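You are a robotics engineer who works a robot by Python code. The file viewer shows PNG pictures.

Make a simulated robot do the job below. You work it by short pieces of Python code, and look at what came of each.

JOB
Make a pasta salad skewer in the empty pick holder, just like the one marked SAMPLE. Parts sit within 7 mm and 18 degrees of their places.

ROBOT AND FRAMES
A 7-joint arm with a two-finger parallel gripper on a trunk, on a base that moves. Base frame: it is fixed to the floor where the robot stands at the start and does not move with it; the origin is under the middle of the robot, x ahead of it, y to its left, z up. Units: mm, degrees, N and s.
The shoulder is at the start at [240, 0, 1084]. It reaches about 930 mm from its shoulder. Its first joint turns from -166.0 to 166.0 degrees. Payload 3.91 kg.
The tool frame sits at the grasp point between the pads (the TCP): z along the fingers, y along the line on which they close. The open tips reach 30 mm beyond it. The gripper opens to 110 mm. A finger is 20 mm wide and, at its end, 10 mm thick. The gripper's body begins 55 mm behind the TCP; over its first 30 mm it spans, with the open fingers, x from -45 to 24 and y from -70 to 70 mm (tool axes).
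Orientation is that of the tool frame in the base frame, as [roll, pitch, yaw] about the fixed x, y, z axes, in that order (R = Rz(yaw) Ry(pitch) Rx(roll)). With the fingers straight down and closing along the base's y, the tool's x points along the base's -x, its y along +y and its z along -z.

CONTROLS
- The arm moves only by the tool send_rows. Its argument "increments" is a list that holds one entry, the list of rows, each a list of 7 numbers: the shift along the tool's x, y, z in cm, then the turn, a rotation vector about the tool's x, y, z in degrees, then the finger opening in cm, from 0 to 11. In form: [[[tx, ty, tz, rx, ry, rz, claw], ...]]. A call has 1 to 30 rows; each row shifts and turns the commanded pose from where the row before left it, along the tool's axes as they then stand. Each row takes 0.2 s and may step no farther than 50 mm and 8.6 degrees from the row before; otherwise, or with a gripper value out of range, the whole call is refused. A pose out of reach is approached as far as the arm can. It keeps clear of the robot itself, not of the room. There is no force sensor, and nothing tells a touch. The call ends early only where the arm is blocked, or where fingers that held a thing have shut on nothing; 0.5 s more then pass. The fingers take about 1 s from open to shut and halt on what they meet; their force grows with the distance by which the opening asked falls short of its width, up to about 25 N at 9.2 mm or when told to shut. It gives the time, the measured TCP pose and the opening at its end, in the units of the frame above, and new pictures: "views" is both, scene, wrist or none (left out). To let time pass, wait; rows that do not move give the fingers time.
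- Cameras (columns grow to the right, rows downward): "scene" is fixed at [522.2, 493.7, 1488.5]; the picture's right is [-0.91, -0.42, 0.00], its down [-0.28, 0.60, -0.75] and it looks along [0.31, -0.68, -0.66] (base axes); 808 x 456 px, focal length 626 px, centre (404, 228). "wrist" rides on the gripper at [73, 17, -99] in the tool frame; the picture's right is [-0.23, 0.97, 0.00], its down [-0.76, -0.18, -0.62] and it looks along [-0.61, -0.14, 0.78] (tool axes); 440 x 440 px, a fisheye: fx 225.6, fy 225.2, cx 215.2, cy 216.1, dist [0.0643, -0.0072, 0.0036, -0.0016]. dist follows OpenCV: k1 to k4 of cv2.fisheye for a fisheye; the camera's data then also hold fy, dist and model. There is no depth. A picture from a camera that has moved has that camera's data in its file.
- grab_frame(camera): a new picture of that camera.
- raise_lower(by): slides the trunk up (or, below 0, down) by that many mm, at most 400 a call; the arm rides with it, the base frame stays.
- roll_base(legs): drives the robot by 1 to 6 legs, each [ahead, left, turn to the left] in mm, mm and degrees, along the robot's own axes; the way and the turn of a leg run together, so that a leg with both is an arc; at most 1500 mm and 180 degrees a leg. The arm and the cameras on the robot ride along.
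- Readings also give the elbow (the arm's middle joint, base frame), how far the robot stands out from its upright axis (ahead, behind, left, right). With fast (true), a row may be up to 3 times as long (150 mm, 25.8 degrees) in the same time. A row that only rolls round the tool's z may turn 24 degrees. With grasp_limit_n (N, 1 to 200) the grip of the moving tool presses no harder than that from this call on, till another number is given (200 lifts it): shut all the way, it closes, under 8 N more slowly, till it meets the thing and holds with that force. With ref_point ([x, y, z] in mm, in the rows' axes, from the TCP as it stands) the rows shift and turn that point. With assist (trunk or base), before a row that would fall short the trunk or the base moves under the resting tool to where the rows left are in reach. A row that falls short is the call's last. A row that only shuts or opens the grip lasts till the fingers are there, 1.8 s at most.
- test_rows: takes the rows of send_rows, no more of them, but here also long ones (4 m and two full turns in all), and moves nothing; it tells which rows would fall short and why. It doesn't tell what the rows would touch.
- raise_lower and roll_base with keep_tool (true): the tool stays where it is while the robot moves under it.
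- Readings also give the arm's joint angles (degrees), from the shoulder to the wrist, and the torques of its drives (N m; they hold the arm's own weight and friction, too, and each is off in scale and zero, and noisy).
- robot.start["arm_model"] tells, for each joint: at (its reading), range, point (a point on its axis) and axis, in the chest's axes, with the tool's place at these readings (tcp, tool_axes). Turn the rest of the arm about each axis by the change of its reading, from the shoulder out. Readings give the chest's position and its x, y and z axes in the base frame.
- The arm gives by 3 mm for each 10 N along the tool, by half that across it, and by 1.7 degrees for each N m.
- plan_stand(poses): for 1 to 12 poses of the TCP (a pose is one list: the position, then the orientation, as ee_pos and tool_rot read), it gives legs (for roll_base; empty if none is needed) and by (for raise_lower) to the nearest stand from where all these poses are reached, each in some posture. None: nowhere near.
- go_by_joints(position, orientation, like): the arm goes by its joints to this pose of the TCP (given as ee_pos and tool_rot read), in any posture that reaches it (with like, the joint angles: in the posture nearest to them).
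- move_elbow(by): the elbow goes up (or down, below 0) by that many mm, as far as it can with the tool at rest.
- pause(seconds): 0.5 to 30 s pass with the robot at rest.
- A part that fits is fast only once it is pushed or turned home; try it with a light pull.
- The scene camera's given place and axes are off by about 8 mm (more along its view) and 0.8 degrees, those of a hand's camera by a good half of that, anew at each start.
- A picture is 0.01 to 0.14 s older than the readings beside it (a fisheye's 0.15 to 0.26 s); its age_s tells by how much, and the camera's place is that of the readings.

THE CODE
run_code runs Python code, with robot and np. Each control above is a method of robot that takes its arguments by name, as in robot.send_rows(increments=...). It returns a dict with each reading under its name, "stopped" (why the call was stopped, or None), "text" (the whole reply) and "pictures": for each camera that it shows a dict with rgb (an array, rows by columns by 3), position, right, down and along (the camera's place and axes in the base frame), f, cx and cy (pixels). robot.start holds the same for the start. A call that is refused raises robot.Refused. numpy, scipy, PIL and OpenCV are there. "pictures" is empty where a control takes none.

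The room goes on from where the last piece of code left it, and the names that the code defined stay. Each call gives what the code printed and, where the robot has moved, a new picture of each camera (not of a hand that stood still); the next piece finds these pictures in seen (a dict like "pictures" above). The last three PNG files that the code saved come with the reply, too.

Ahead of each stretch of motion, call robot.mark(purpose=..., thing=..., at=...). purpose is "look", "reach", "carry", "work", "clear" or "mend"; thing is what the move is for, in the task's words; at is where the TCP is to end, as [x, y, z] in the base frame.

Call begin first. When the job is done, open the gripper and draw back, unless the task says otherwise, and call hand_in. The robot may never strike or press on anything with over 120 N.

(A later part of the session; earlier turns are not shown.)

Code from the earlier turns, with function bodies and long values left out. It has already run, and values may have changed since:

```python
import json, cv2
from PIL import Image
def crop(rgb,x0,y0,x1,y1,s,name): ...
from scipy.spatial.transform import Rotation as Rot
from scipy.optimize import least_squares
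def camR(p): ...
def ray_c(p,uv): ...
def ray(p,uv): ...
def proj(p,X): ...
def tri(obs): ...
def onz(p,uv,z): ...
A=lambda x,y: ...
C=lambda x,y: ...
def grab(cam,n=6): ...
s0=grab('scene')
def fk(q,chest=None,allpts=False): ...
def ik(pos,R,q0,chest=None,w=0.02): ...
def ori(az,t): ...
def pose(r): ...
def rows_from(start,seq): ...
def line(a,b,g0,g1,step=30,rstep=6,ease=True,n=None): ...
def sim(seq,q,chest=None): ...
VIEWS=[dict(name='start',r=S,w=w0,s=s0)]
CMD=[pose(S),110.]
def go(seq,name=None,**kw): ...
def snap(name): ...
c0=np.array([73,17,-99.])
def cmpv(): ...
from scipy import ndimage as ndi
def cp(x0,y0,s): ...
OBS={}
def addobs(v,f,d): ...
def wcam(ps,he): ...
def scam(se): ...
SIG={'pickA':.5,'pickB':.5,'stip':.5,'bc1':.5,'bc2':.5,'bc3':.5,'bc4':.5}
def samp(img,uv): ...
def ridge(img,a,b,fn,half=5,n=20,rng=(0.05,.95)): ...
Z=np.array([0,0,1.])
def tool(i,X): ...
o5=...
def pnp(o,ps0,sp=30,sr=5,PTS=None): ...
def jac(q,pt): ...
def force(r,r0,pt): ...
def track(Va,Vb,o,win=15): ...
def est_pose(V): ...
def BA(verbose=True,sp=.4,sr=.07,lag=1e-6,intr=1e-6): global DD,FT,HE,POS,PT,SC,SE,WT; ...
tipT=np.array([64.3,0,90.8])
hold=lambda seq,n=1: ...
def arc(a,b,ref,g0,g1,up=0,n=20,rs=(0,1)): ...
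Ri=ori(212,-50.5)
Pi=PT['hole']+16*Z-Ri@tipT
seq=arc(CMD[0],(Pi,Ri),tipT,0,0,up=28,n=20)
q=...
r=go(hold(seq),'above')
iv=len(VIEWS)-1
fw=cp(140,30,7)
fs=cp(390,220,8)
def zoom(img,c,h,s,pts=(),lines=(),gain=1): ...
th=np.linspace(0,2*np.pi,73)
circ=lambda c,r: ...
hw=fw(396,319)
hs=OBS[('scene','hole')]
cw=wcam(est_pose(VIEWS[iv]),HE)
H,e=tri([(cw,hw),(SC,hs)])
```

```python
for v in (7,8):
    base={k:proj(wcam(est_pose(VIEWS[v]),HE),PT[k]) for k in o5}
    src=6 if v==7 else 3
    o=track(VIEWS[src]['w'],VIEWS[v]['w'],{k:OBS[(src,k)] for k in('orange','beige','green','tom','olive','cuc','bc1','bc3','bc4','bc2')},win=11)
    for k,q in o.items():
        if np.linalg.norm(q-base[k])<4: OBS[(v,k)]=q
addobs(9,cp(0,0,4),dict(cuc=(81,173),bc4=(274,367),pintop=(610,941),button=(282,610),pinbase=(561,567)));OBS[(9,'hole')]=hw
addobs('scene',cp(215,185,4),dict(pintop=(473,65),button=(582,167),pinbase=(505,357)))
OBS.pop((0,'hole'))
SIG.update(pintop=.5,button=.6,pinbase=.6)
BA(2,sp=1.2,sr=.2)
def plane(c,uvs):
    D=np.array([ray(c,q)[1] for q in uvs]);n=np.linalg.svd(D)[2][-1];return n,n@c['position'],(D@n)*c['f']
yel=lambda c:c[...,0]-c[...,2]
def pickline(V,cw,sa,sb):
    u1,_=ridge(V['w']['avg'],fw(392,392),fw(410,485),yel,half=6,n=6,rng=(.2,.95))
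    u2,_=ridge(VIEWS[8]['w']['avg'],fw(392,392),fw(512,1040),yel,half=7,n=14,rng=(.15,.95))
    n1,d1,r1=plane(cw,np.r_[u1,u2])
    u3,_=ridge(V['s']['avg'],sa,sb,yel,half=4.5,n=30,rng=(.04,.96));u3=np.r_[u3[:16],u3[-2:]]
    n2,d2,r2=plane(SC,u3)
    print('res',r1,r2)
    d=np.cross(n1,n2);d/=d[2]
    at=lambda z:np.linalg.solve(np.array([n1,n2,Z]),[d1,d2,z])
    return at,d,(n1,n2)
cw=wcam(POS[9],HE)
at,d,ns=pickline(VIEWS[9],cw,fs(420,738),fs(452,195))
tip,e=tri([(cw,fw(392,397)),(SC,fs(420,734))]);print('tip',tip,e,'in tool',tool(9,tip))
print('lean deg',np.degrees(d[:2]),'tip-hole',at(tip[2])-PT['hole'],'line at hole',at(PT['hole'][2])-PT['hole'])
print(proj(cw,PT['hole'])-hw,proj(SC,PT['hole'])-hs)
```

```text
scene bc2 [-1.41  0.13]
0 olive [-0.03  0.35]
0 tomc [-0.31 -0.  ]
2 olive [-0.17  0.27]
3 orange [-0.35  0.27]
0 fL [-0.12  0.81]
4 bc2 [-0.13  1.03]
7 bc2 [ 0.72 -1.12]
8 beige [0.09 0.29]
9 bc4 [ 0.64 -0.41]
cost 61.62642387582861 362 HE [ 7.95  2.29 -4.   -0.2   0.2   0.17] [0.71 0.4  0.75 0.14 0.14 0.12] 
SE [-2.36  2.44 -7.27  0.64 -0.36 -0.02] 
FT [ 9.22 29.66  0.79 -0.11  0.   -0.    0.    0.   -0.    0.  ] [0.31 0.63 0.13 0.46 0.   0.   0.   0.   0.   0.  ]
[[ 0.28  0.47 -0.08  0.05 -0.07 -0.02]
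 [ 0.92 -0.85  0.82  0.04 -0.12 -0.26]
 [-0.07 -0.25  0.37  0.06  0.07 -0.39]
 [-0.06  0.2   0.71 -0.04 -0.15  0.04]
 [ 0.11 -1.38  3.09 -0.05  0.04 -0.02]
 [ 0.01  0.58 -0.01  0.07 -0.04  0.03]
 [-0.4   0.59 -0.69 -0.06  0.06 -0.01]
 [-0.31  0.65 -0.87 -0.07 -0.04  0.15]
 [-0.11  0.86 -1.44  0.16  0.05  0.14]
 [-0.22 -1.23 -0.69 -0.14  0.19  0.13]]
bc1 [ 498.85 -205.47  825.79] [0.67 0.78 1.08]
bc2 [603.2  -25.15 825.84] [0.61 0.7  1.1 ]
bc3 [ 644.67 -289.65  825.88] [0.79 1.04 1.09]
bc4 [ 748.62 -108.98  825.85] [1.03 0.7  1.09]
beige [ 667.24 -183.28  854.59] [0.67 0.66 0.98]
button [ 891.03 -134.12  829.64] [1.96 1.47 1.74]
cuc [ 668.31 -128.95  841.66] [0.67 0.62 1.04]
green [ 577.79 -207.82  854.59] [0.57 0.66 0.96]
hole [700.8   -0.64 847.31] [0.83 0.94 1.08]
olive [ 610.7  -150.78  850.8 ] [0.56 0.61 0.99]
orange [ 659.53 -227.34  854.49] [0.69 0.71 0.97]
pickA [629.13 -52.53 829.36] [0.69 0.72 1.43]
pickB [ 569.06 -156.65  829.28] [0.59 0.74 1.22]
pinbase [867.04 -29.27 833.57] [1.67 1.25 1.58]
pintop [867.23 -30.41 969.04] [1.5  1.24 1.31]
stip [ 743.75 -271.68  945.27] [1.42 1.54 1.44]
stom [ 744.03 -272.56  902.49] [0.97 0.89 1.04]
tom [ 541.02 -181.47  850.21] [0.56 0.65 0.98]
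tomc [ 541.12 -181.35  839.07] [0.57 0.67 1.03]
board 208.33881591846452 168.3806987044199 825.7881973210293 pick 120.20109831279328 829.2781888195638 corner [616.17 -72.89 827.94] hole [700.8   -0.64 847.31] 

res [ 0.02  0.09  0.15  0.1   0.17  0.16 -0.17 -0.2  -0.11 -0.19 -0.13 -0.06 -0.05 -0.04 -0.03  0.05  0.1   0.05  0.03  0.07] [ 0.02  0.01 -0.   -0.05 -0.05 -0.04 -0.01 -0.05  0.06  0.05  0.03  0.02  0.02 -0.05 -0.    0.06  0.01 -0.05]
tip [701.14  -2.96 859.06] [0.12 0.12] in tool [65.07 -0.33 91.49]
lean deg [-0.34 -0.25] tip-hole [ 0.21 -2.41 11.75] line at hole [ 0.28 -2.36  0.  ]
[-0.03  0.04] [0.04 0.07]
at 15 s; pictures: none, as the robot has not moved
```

```python
tipT=tool(9,tip)
tc=CMD[0][0]+CMD[0][1]@tipT
Ri=Rot.from_rotvec(np.cross(d/np.linalg.norm(d),Z)).as_matrix()@Ri
tc=tc+np.array([-.25,2.35,-8.5])
r=go(hold(line(CMD[0],(tc-Ri@tipT,Ri),0,0,n=3)),'mouth')
V=VIEWS[-1]
def hole_check(V):
    ps=est_pose(V);ps=(ps[0]+DD[9,:3],Rot.from_rotvec(np.radians(DD[9,3:])).as_matrix()@ps[1])
    o=track(VIEWS[9]['w'],V['w'],{k:OBS[(9,k)] for k in('cuc','bc4','pintop','button','pinbase')},win=15)
    return ps,o
ps,o=hole_check(V);ps,x,c=pnp(o,ps,sp=1.5,sr=.3);print(x,c)
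cw=wcam(ps,HE);print('tip-hole by wrist pose',ps[0]+ps[1]@tipT-PT['hole'])
vl=np.array([PT['hole'],PT['hole']+30*Z])
Image.fromarray(np.hstack([zoom(V['w']['avg'],proj(cw,PT['hole']+5*Z),15,20,[],[proj(cw,circ(PT['hole'],4)),proj(cw,vl)]),zoom(V['s']['avg'],proj(SC,PT['hole']+8*Z),15,20,[],[proj(SC,circ(PT['hole'],4)),proj(SC,vl)])])).save('c.png')
t_=ps[0]+ps[1]@tipT
at,d,ns=pickline(V,cw,proj(SC,t_+4*Z),proj(SC,t_+120*Z));print('lean deg',np.degrees(d[:2]),'line at hole',at(PT['hole'][2])-PT['hole'])
```

```text
t 16.0 pos [677.1 -12.4 959. ] err [ 0.66  0.85 -1.16] rot err [ 0.09  0.16 -0.05] open 2.5
 q [-51.0, 110.7, 96.5, 138.9, 124.0, 96.4, 57.7] tq [-0.99, 14.37, -8.39, -1.27, 0.82, 0.16, 0.06] elbow [481.0, 241.2, 1205.9] chest [140.3, 0.2, 1082.9]
[-0.23  0.19  1.57  0.22 -0.33 -0.39] 5.029205528421565
tip-hole by wrist pose [0.27 1.25 4.32]
res [-0.06 -0.13 -0.18 -0.11 -0.16 -0.12  0.19  0.22  0.12  0.21  0.14  0.07  0.06  0.04  0.03 -0.06 -0.1  -0.06 -0.04 -0.08] [ 0.02  0.01 -0.02 -0.    0.01 -0.    0.05  0.03 -0.03 -0.03 -0.03 -0.07 -0.03 -0.01  0.01  0.08 -0.02  0.03]
lean deg [ 0.28 -0.03] line at hole [-0.86  0.74  0.  ]
at 16 s; pictures: scene, wrist, c.png
```

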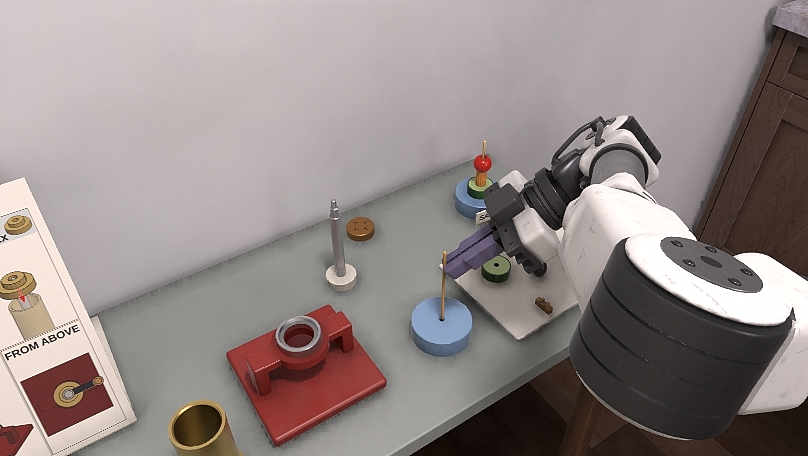

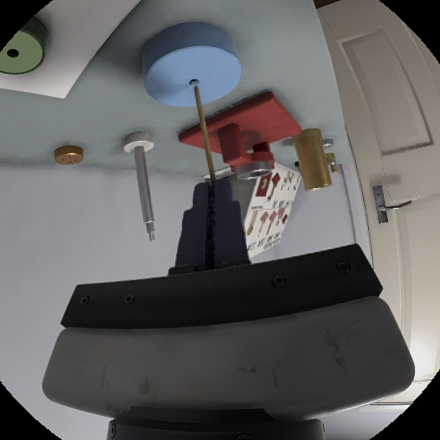

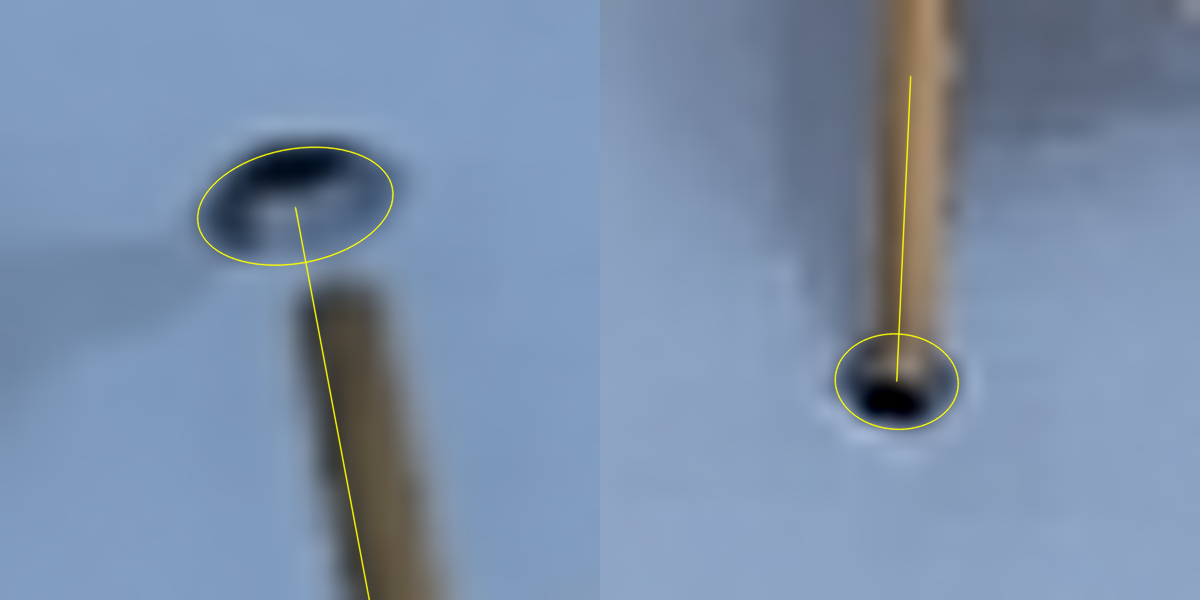

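```python
rfree=r
p0=CMD[0][0];dxy=np.array([.6,-.45,0])
robot.mark(purpose='carry',thing='pick',at=[float(x) for x in p0+dxy-26.5*Z])
r=go(hold([(p0+dxy-1.5*Z,Ri,0),(p0+dxy-4.5*Z,Ri,0),(p0+dxy-8*Z,Ri,0),(p0+dxy-11*Z,Ri,0)]),'in1')
def show_ins():
    global cw,ps
    V=VIEWS[-1];print(force(V['r'],rfree,tipT))
    ps,o=hole_check(V);ps,x,c=pnp(o,ps,sp=1.5,sr=.3);print(x,c)
    cw=wcam(ps,HE);print('tip-hole by wrist pose',ps[0]+ps[1]@tipT-PT['hole'])
    vl=np.array([PT['hole']+k*Z for k in range(0,99,14)])
    Image.fromarray(np.hstack([zoom(V['w']['avg'],(205,135),60,6,[],[proj(cw,circ(PT['hole'],4))]),zoom(V['s']['avg'],proj(SC,PT['hole']+55*Z),45,8,[proj(SC,PT['hole']+98*Z)],[proj(SC,vl)])])).save('c.png')
show_ins()
```

```text
t 17.1 pos [676.9 -14.  948.8] err [-0.14 -0.3  -0.36] rot err [ 0.04  0.12 -0.12] open 2.5
 q [-50.3, 110.0, 98.4, 138.9, 125.6, 96.3, 56.7] tq [-1.71, 14.2, -8.34, -0.81, 0.76, 0.21, 0.08] elbow [483.1, 238.1, 1200.2] chest [140.3, 0.2, 1082.9]
(array([ 0.7 , -0.19, -0.23]), array([-0.63, -0.17, -0.06,  0.27,  0.09, -0.04, -0.01]))
[ 1.36  0.24  0.96  0.26 -0.33 -0.4 ] 4.0407939685045635
tip-hole by wrist pose [ 1.73  0.93 -6.87]
at 17 s; pictures: scene, wrist, c.png
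```

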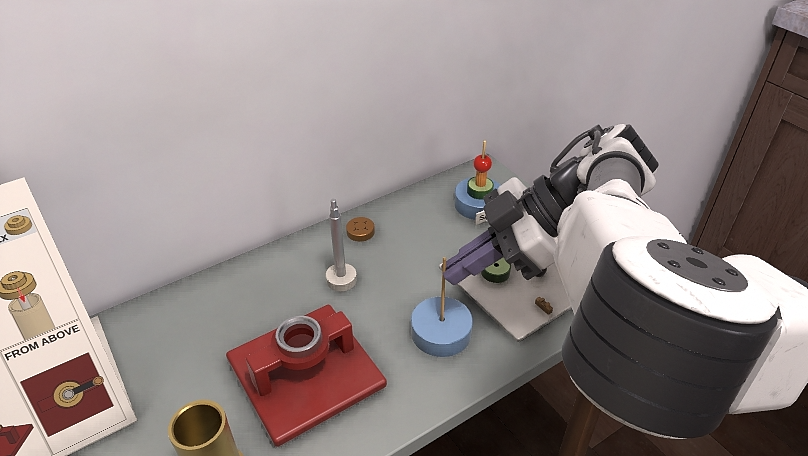

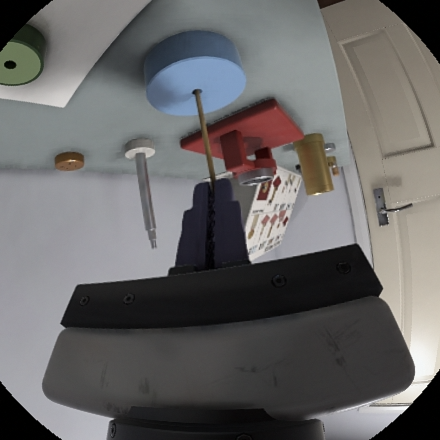

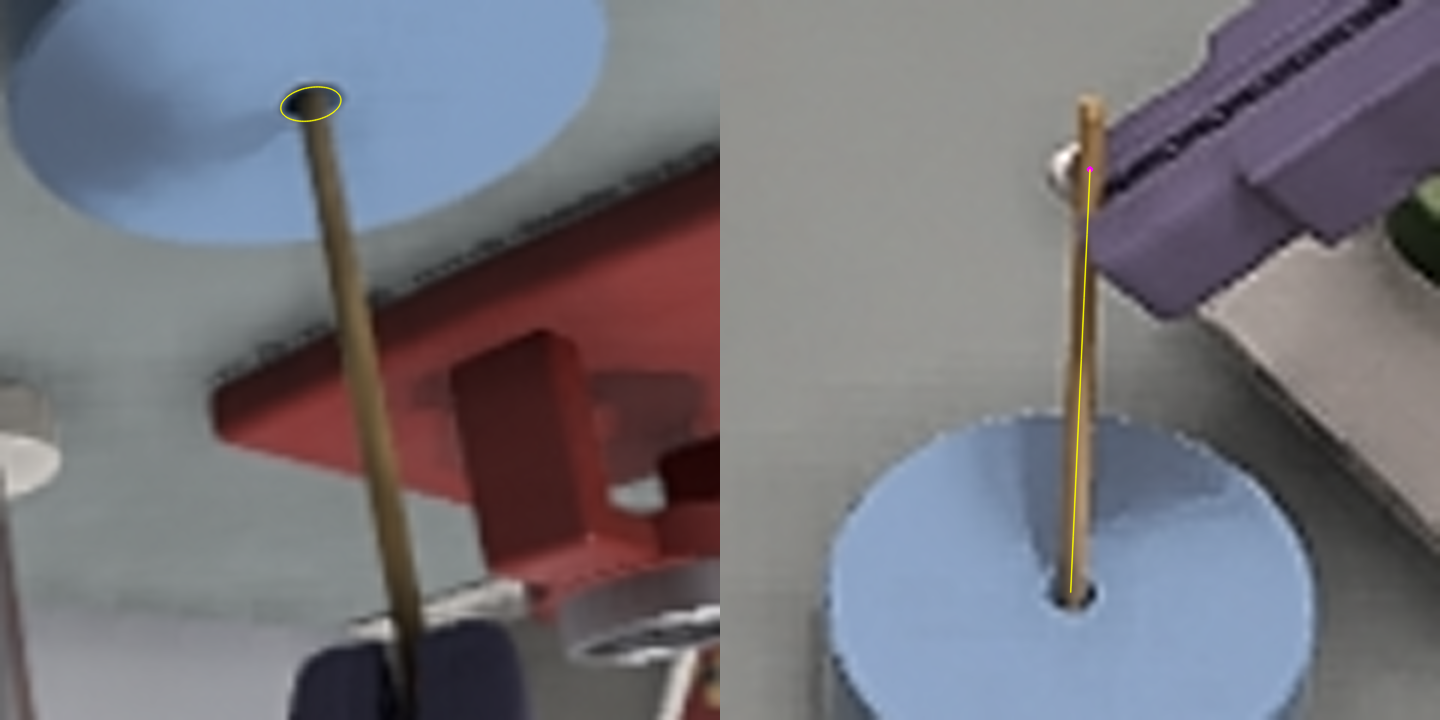

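```python
p1=CMD[0][0]+np.array([.1,-.1,-15.8])
robot.mark(purpose='work',thing='pick',at=[float(x) for x in p1])
r=go(hold(line(CMD[0],(p1,Ri),0,0,n=5)),'in2')
show_ins()
```

```text
t 18.4 pos [677.4 -12.3 933.9] err [0.26 1.5  0.54] rot err [ 0.09 -0.2  -0.18] open 2.5
 q [-49.4, 108.3, 100.9, 138.8, 128.3, 96.8, 55.7] tq [-0.93, 13.02, -6.83, -0.43, 0.14, -0.1, 0.04] elbow [490.9, 236.5, 1191.9] chest [140.0, 0.2, 1083.4]
(array([ 1.04, -0.05,  3.29]), array([ 0.08, -0.19,  0.26,  0.19,  0.09,  0.06, -0.06]))
[ -5.74 -18.95  11.58   1.93   0.54   5.3 ] 1882.7452383542807
tip-hole by wrist pose [ -7.93 -12.57 -10.9 ]
at 18 s; pictures: scene, wrist, c.png
```

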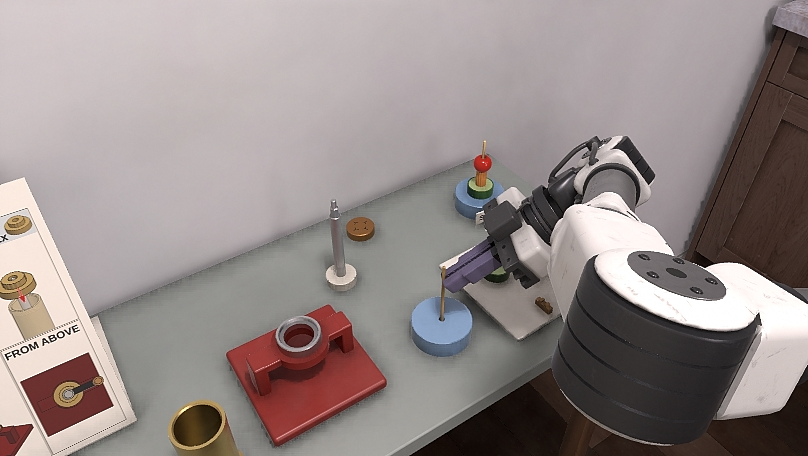

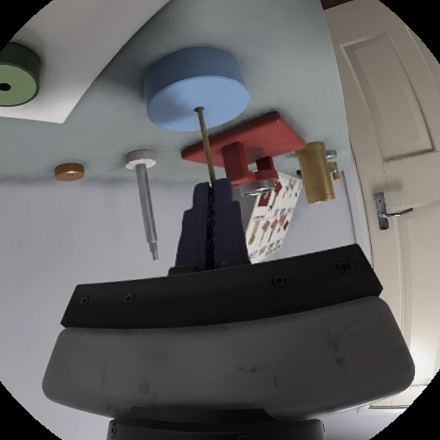

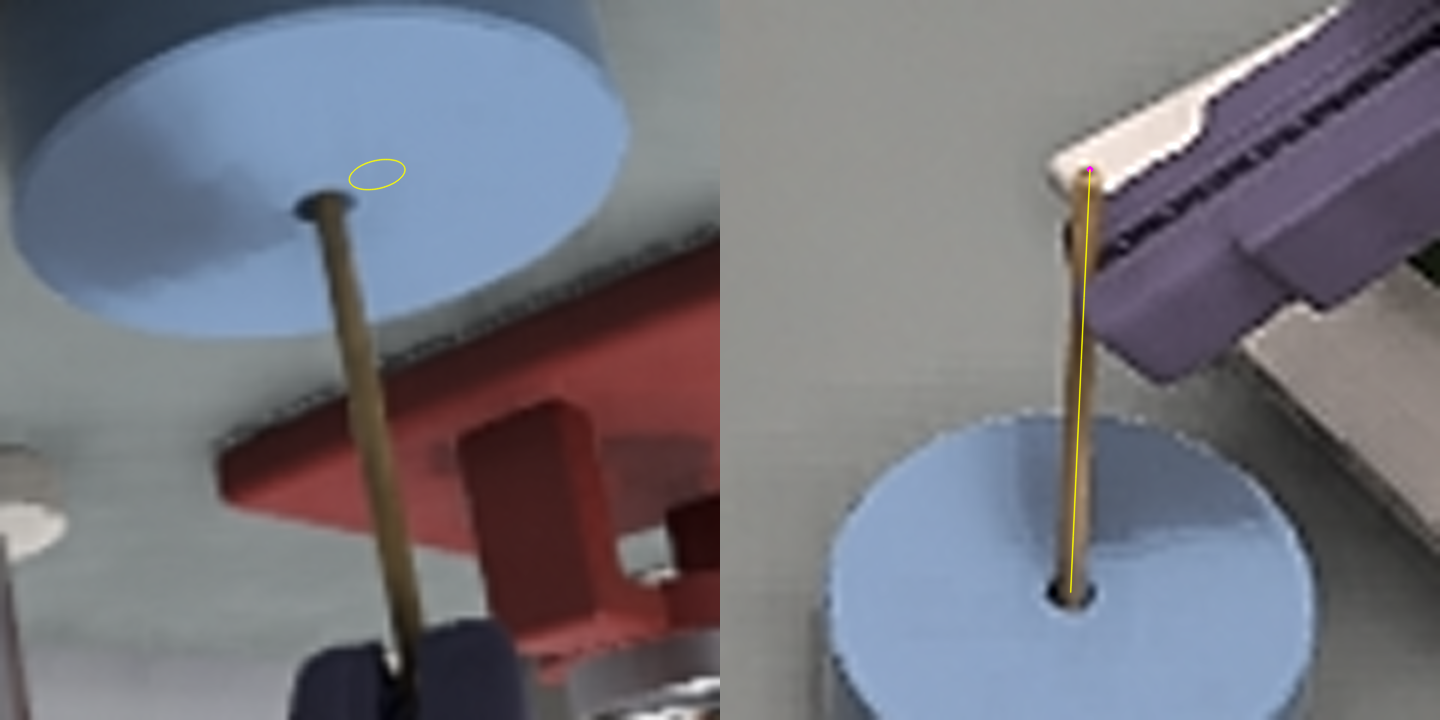

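```python
def hole_check(V):
    ps=est_pose(V);c=wcam(ps,HE);ks=('bc4','pintop','button','pinbase');ref=VIEWS[9]
    a=cv2.cvtColor(ref['w']['rgb'],cv2.COLOR_RGB2GRAY);b=cv2.cvtColor(V['w']['rgb'],cv2.COLOR_RGB2GRAY)
    p=np.array([OBS[(9,k)] for k in ks],np.float32)[:,None];g=np.array([proj(c,PT[k]) for k in ks],np.float32)[:,None]
    q,st,e=cv2.calcOpticalFlowPyrLK(a,b,p,g,winSize=(15,15),maxLevel=0,flags=cv2.OPTFLOW_USE_INITIAL_FLOW)
    return ps,{k:q[i,0].astype(float) for i,k in enumerate(ks) if st[i]}
show_ins()
robot.mark(purpose='work',thing='pick',at=[float(x) for x in p1-2.5*Z])
r=go(hold([(p1-2.5*Z,Ri,0)]),'press')
show_ins()
```

```text
(array([ 1.04, -0.05,  3.29]), array([ 0.08, -0.19,  0.26,  0.19,  0.09,  0.06, -0.06]))
Traceback (most recent call last):
  File "code27", line 8, in <module>
    show_ins()
    ~~~~~~~~^^
  File "code25", line 9, in show_ins
    ps,o=hole_check(V);ps,x,c=pnp(o,ps,sp=1.5,sr=.3);print(x,c)
         ~~~~~~~~~~^^^
  File "code27", line 6, in hole_check
    q,st,e=cv2.calcOpticalFlowPyrLK(a,b,p,g,winSize=(15,15),maxLevel=0,flags=cv2.OPTFLOW_USE_INITIAL_FLOW)
           ~~~~~~~~~~~~~~~~~~~~~~~~^^^^^^^^^^^^^^^^^^^^^^^^^^^^^^^^^^^^^^^^^^^^^^^^^^^^^^^^^^^^^^^^^^^^^^^
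cv2.error: OpenCV(4.12.0) :-1: error: (-5:Bad argument) in function 'calcOpticalFlowPyrLK'
> Overload resolution failed:
>  - Layout of the output array nextPts is incompatible with cv::Mat
>  - Expected Ptr<cv::UMat> for argument 'nextPts'
at 18 s; pictures: none, as the robot has not moved
```

```python
def lk(ia,ib,pa,pb,win=15,lev=0):
    a=cv2.cvtColor(ia,cv2.COLOR_RGB2GRAY);b=cv2.cvtColor(ib,cv2.COLOR_RGB2GRAY)
    p=np.array(pa,np.float32).reshape(-1,1,2).copy();g=np.array(pb,np.float32).reshape(-1,1,2).copy()
    q,st,e=cv2.calcOpticalFlowPyrLK(a,b,p,g,winSize=(win,win),maxLevel=lev,flags=cv2.OPTFLOW_USE_INITIAL_FLOW)
    return q[:,0].astype(float),st[:,0]
def hole_check(V):
    ps=est_pose(V);c=wcam(ps,HE);ks=('bc4','pintop','button','pinbase')
    q,st=lk(VIEWS[9]['w']['rgb'],V['w']['rgb'],[OBS[(9,k)] for k in ks],[proj(c,PT[k]) for k in ks])
    return ps,{k:q[i] for i,k in enumerate(ks) if st[i]}
show_ins()
robot.mark(purpose='work',thing='pick',at=[float(x) for x in p1-2.5*Z])
r=go(hold([(p1-2.5*Z,Ri,0)]),'press')
show_ins()
```

```text
(array([ 1.04, -0.05,  3.29]), array([ 0.08, -0.19,  0.26,  0.19,  0.09,  0.06, -0.06]))
[ 0.2  -0.14 -0.89  0.2   0.08 -0.29] 1.4343498964003236
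tip-hole by wrist pose [  1.19   2.15 -22.92]
t 18.9 pos [677.9 -14.1 933.8] err [ 0.76 -0.3   2.94] rot err [ 0.19 -0.61 -0.13] open 2.6
 q [-49.2, 108.3, 101.2, 138.9, 128.9, 97.1, 55.3] tq [-0.99, 12.12, -5.3, 0.29, -0.55, -0.48, 0.06] elbow [490.1, 238.1, 1189.5] chest [139.7, 0.2, 1083.4]
(array([ 1.87, -0.06,  6.64]), array([ 0.03,  0.07,  0.52,  0.32,  0.14,  0.02, -0.07]))
[-0.26 -0.02 -1.4   0.19  0.11 -0.3 ] 2.113422462082794
tip-hole by wrist pose [  1.96   2.   -23.05]
at 19 s; pictures: scene, wrist, c.png
```

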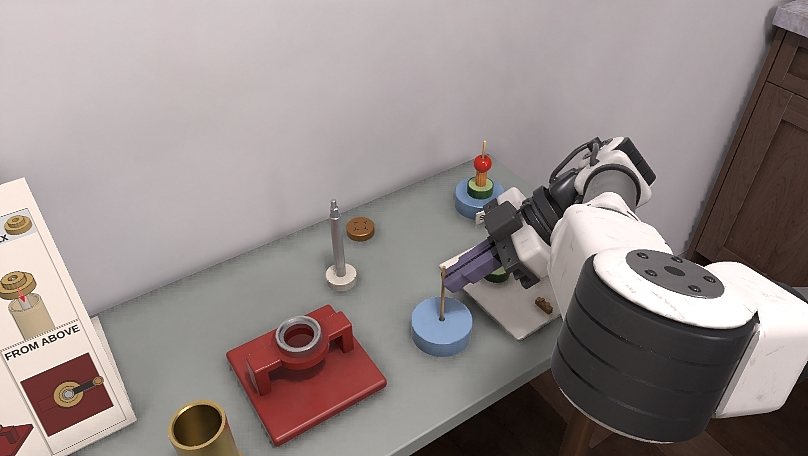

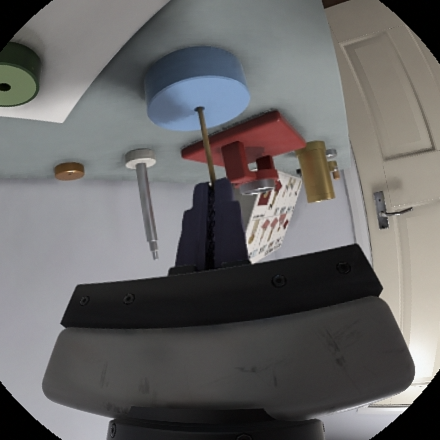

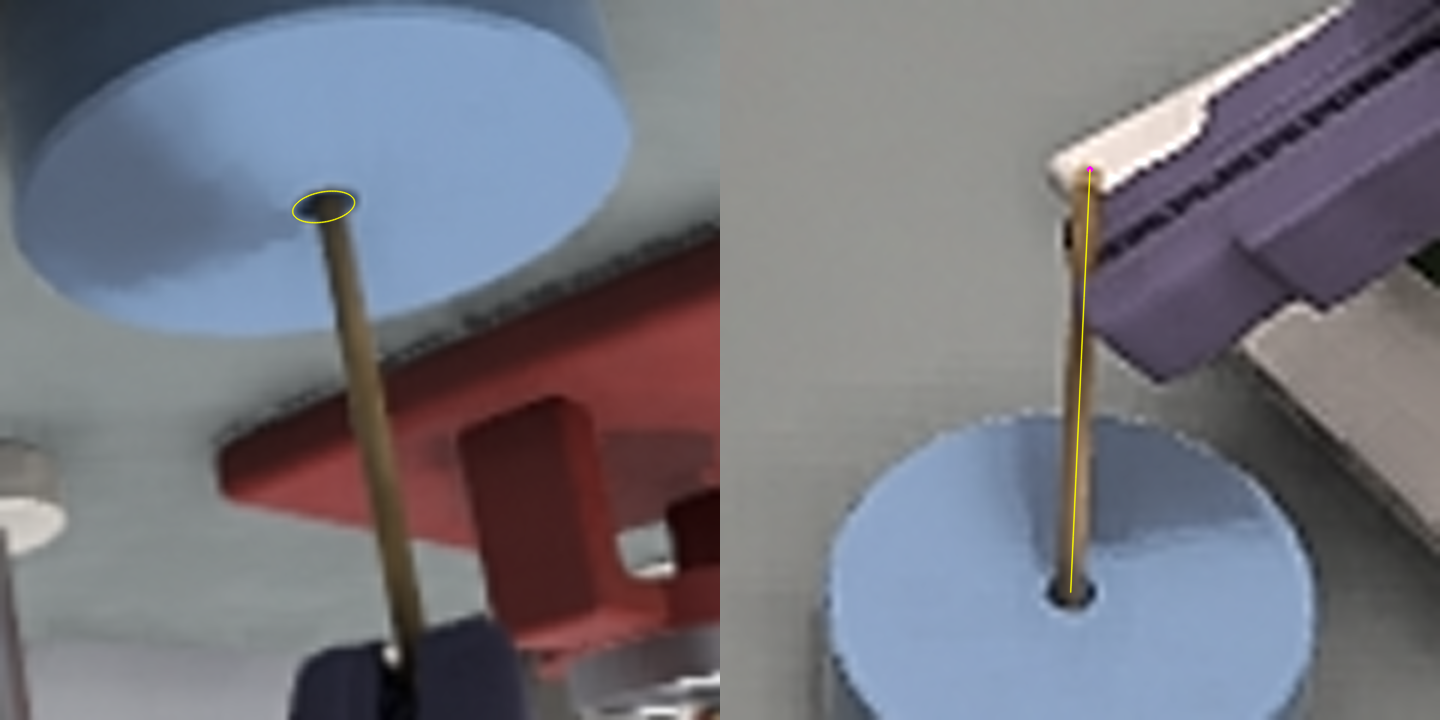

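```python
robot.mark(purpose='work',thing='pick',at=[float(x) for x in p1+4.5*Z])
r=go(hold([(p1+1*Z,Ri,0),(p1+4.5*Z,Ri,0)]),'pull')
show_ins()
```

```text
t 19.7 pos [677.3 -13.  938.3] err [0.16 0.8  0.44] rot err [-0.01  0.21 -0.12] open 2.6
 q [-49.6, 108.6, 100.1, 138.8, 127.4, 96.7, 56.1] tq [-1.6, 15.01, -8.28, -0.59, 0.82, 0.22, 0.06] elbow [488.7, 239.4, 1190.7] chest [140.2, 0.2, 1083.1]
(array([ 1.23, -0.01, -1.36]), array([-0.61,  0.43,  0.33,  0.38,  0.11, -0.1 , -0.04]))
[ 0.31 -0.34 -2.43  0.26  0.14 -0.37] 3.744340116819714
tip-hole by wrist pose [  0.46   1.39 -20.84]
at 20 s; pictures: scene, wrist, c.png
```

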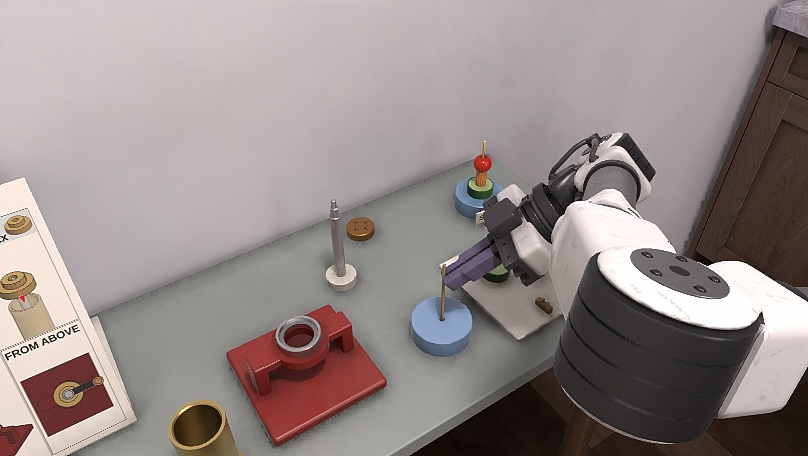

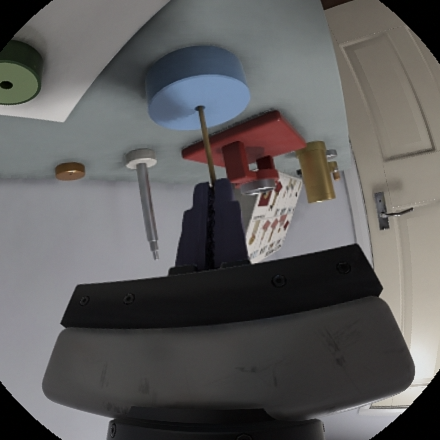

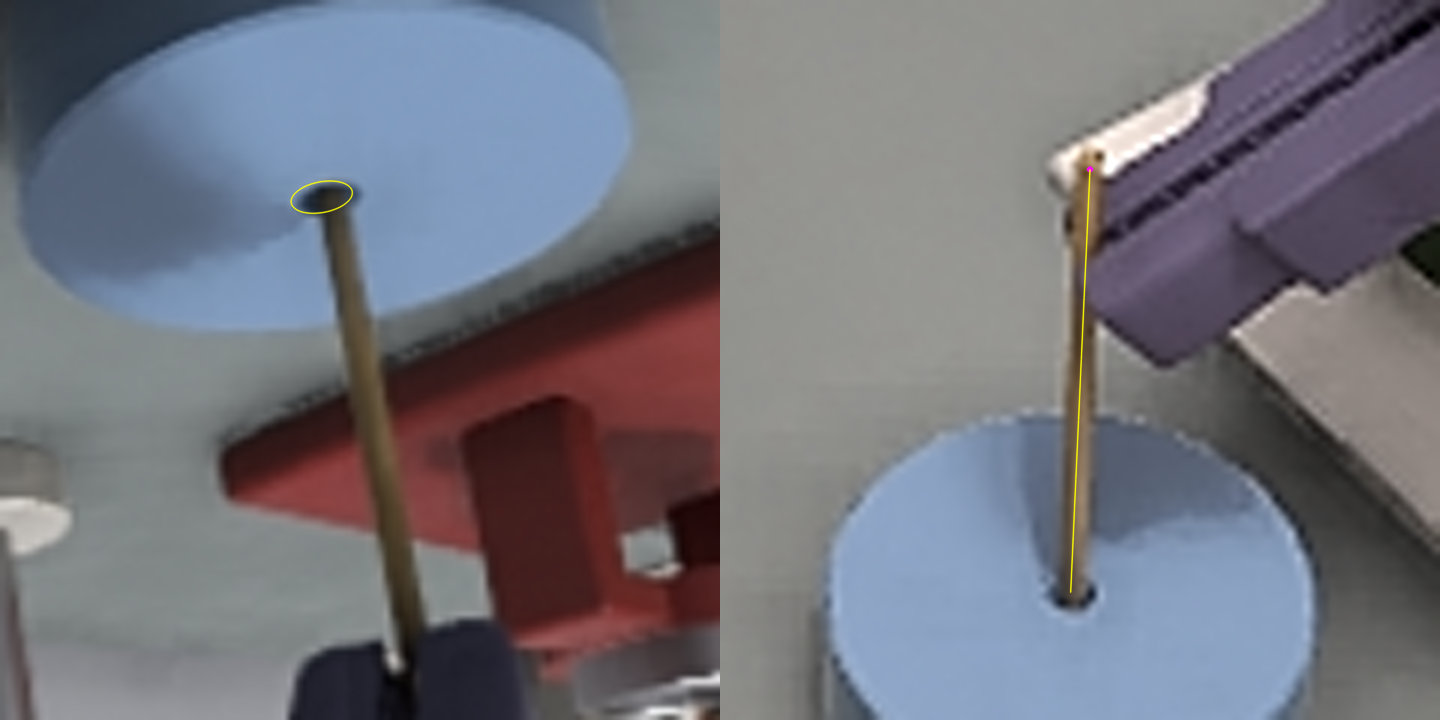

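```python
def edge_pts(img,c,C3,rad,fn,sign=1,half=2.5,ang=(0,360),n=48):
    a=np.radians(np.linspace(*ang,n,endpoint=False));D=np.stack([np.cos(a),np.sin(a),0*a],1)
    P=proj(c,C3+rad*D);Tn=proj(c,C3+rad*np.stack([np.cos(a+.01),np.sin(a+.01),0*a],1))-P;N=np.stack([Tn[:,1],-Tn[:,0]],1);N/=np.linalg.norm(N,axis=1)[:,None]
    N*=np.sign(((P-proj(c,C3))*N).sum(1))[:,None]
    ts=np.arange(-half,half+.01,.1);pr=ndi.gaussian_filter1d(fn(samp(img,P[:,None]+ts[None,:,None]*N[:,None])),4,axis=1,order=1,mode='nearest')*sign
    k=pr.argmax(1);return P+ts[k][:,None]*N,pr.max(1)*10
def fit_circle(img,c,C3,rad,fn,sign=1,half=2.5,ang=(0,360),fixr=False,thr=3,it=3,n=48):
    C3=np.array(C3,float)
    for i in range(it):
        q,g=edge_pts(img,c,C3,rad,fn,sign,half if i==0 else min(half,1.8),ang,n);q=q[g>thr];X=np.array([onz(c,v,C3[2]) for v in q])[:,:2]
        s=least_squares(lambda x:np.linalg.norm(X-x[:2],axis=1)-(rad if fixr else x[2]),[*C3[:2],rad],loss='cauchy',f_scale=.3)
        C3[:2]=s.x[:2];rad=rad if fixr else s.x[2]
    return C3,rad,np.median(abs(s.fun)),len(q)
blue=lambda c:c[...,2]
Hm=fit_circle(s0['avg'],SC,PT['hole'],39,blue,-1);Hs=fit_circle(s0['avg'],SC,[744,-272.5,PT['hole'][2]],39,blue,-1,half=2,thr=8);print(Hm,Hs)
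Vp=[V for V in VIEWS if V['name']=='press'][0]
tk=lambda H:[proj(SC,circ(H+h*Z,2)) for h in (97,)]+[proj(SC,np.array([H+97*Z+8*SC['right'],H+97*Z-8*SC['right']]))]
Image.fromarray(np.hstack([zoom(Vp['s']['avg'],proj(SC,Hm[0]+97*Z),10,28,[],tk(Hm[0])),zoom(s0['avg'],proj(SC,Hs[0]+97*Z),10,28,[],tk(Hs[0]))])).save('c.png')
Image.fromarray(np.hstack([zoom(s0['avg'],proj(SC,H[0]),40,7,[],[proj(SC,circ(H[0],H[1])),proj(SC,circ(H[0]-26*Z,H[1]))]) for H in(Hm,Hs)])).save('b.png')
```

```text
(array([700.51,   0.19, 847.31]), np.float64(39.69395732761908), np.float64(0.15598921650608233), 48) (array([ 743.79, -270.99,  847.31]), np.float64(39.96856307380752), np.float64(0.46838466730462613), 45)
at 20 s; pictures: c.png, b.png
```

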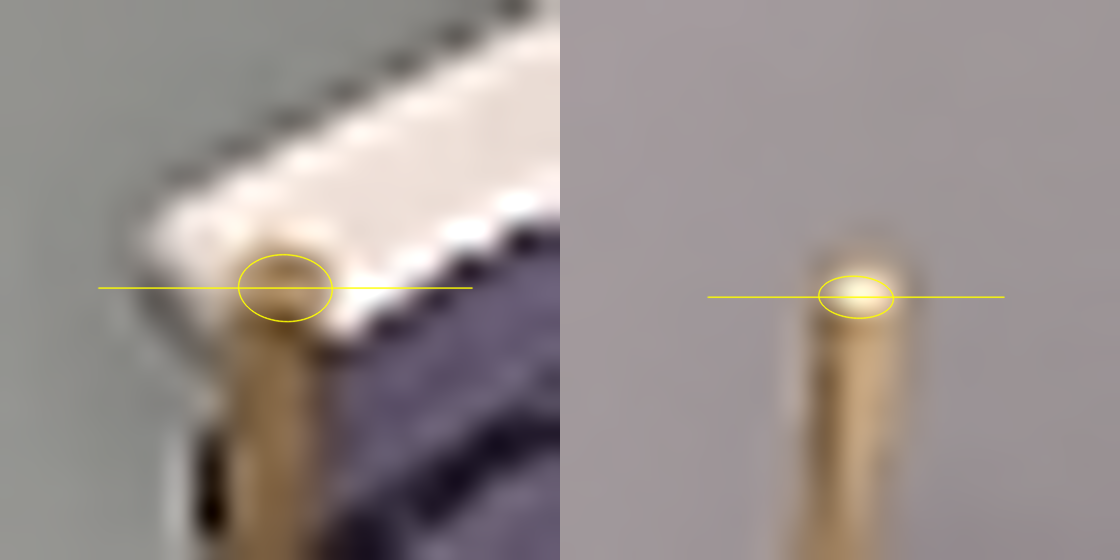

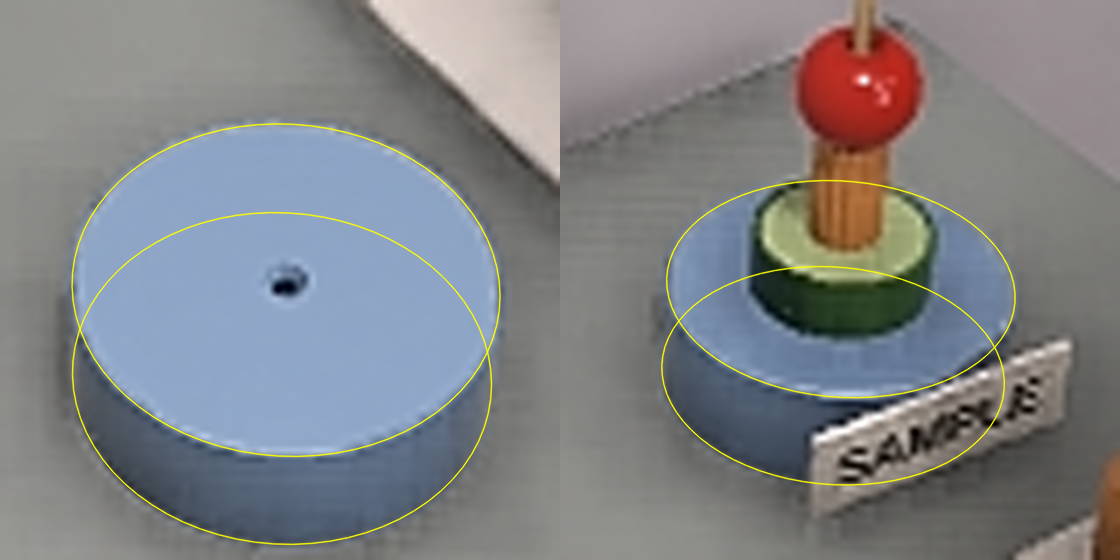

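```python
ZB=826.5
def hvec(az): return np.array([np.cos(np.radians(az)),np.sin(np.radians(az)),0])
cornerF=np.array([9.6,0,30.])
Rc=ori(235,-37)
cg=np.array([*PT['cuc'][:2],ZB+3.5])+2*hvec(235);Pc=cg-Rc@cornerF;print(Pc)
robot.mark(purpose='work',thing='pick',at=[float(x) for x in p1])
r=go([(p1+2*Z,Ri,0),(p1,Ri,0)])
back=p1+16*hvec(212)+2*Z
robot.mark(purpose='clear',thing='pick',at=[float(x) for x in back])
r=go([(p1,Ri,25)]*3+[(p1+6*hvec(212)+1*Z,Ri,30),(back,Ri,35)])
robot.mark(purpose='reach',thing='cucumber slice',at=[float(x) for x in Pc])
r=go(hold(arc(CMD[0],(Pc+26*Z,Rc),cornerF,35,58,up=14,n=8)),'precuc')
crop(VIEWS[-1]['w']['rgb'],80,30,360,270,4,'a.png')
crop(VIEWS[-1]['s']['rgb'],400,200,560,365,7,'b.png')
```

```text
[ 661.2  -139.1   859.74]
t 20.3 pos [677.6 -14.2 934.5] err [ 0.46 -0.4   1.14] rot err [ 0.14 -0.05 -0.02] open 2.6
 q [-49.3, 108.4, 100.9, 138.8, 128.2, 96.8, 55.6] tq [-0.81, 13.3, -7.32, -0.3, 0.34, 0.08, 0.05] elbow [491.6, 236.3, 1191.7] chest [140.0, 0.2, 1083.3]
t 22.4 pos [664.7 -21.7 935. ] err [ 1.12  0.58 -0.36] rot err [-0.07  0.17 -0.1 ] open 34.7
 q [-48.2, 108.4, 100.3, 140.5, 126.9, 98.6, 53.6] tq [-0.79, 14.2, -7.79, -0.49, 0.65, 0.32, 0.05] elbow [492.2, 232.5, 1189.4] chest [140.3, 0.2, 1083.2]
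t 24.6 pos [ 660.5 -137.4  884.2] err [-0.7   1.7  -1.54] rot err [-0.13 -0.01  0.14] open 56.5
 q [-22.1, 105.7, 105.5, 119.0, 101.9, 101.3, 29.7] tq [-1.23, 16.36, -8.74, -1.04, 0.44, 0.23, 0.13] elbow [577.9, 100.0, 1174.6] chest [140.3, 0.7, 1084.3]
at 25 s; pictures: scene, wrist, a.png, b.png
```

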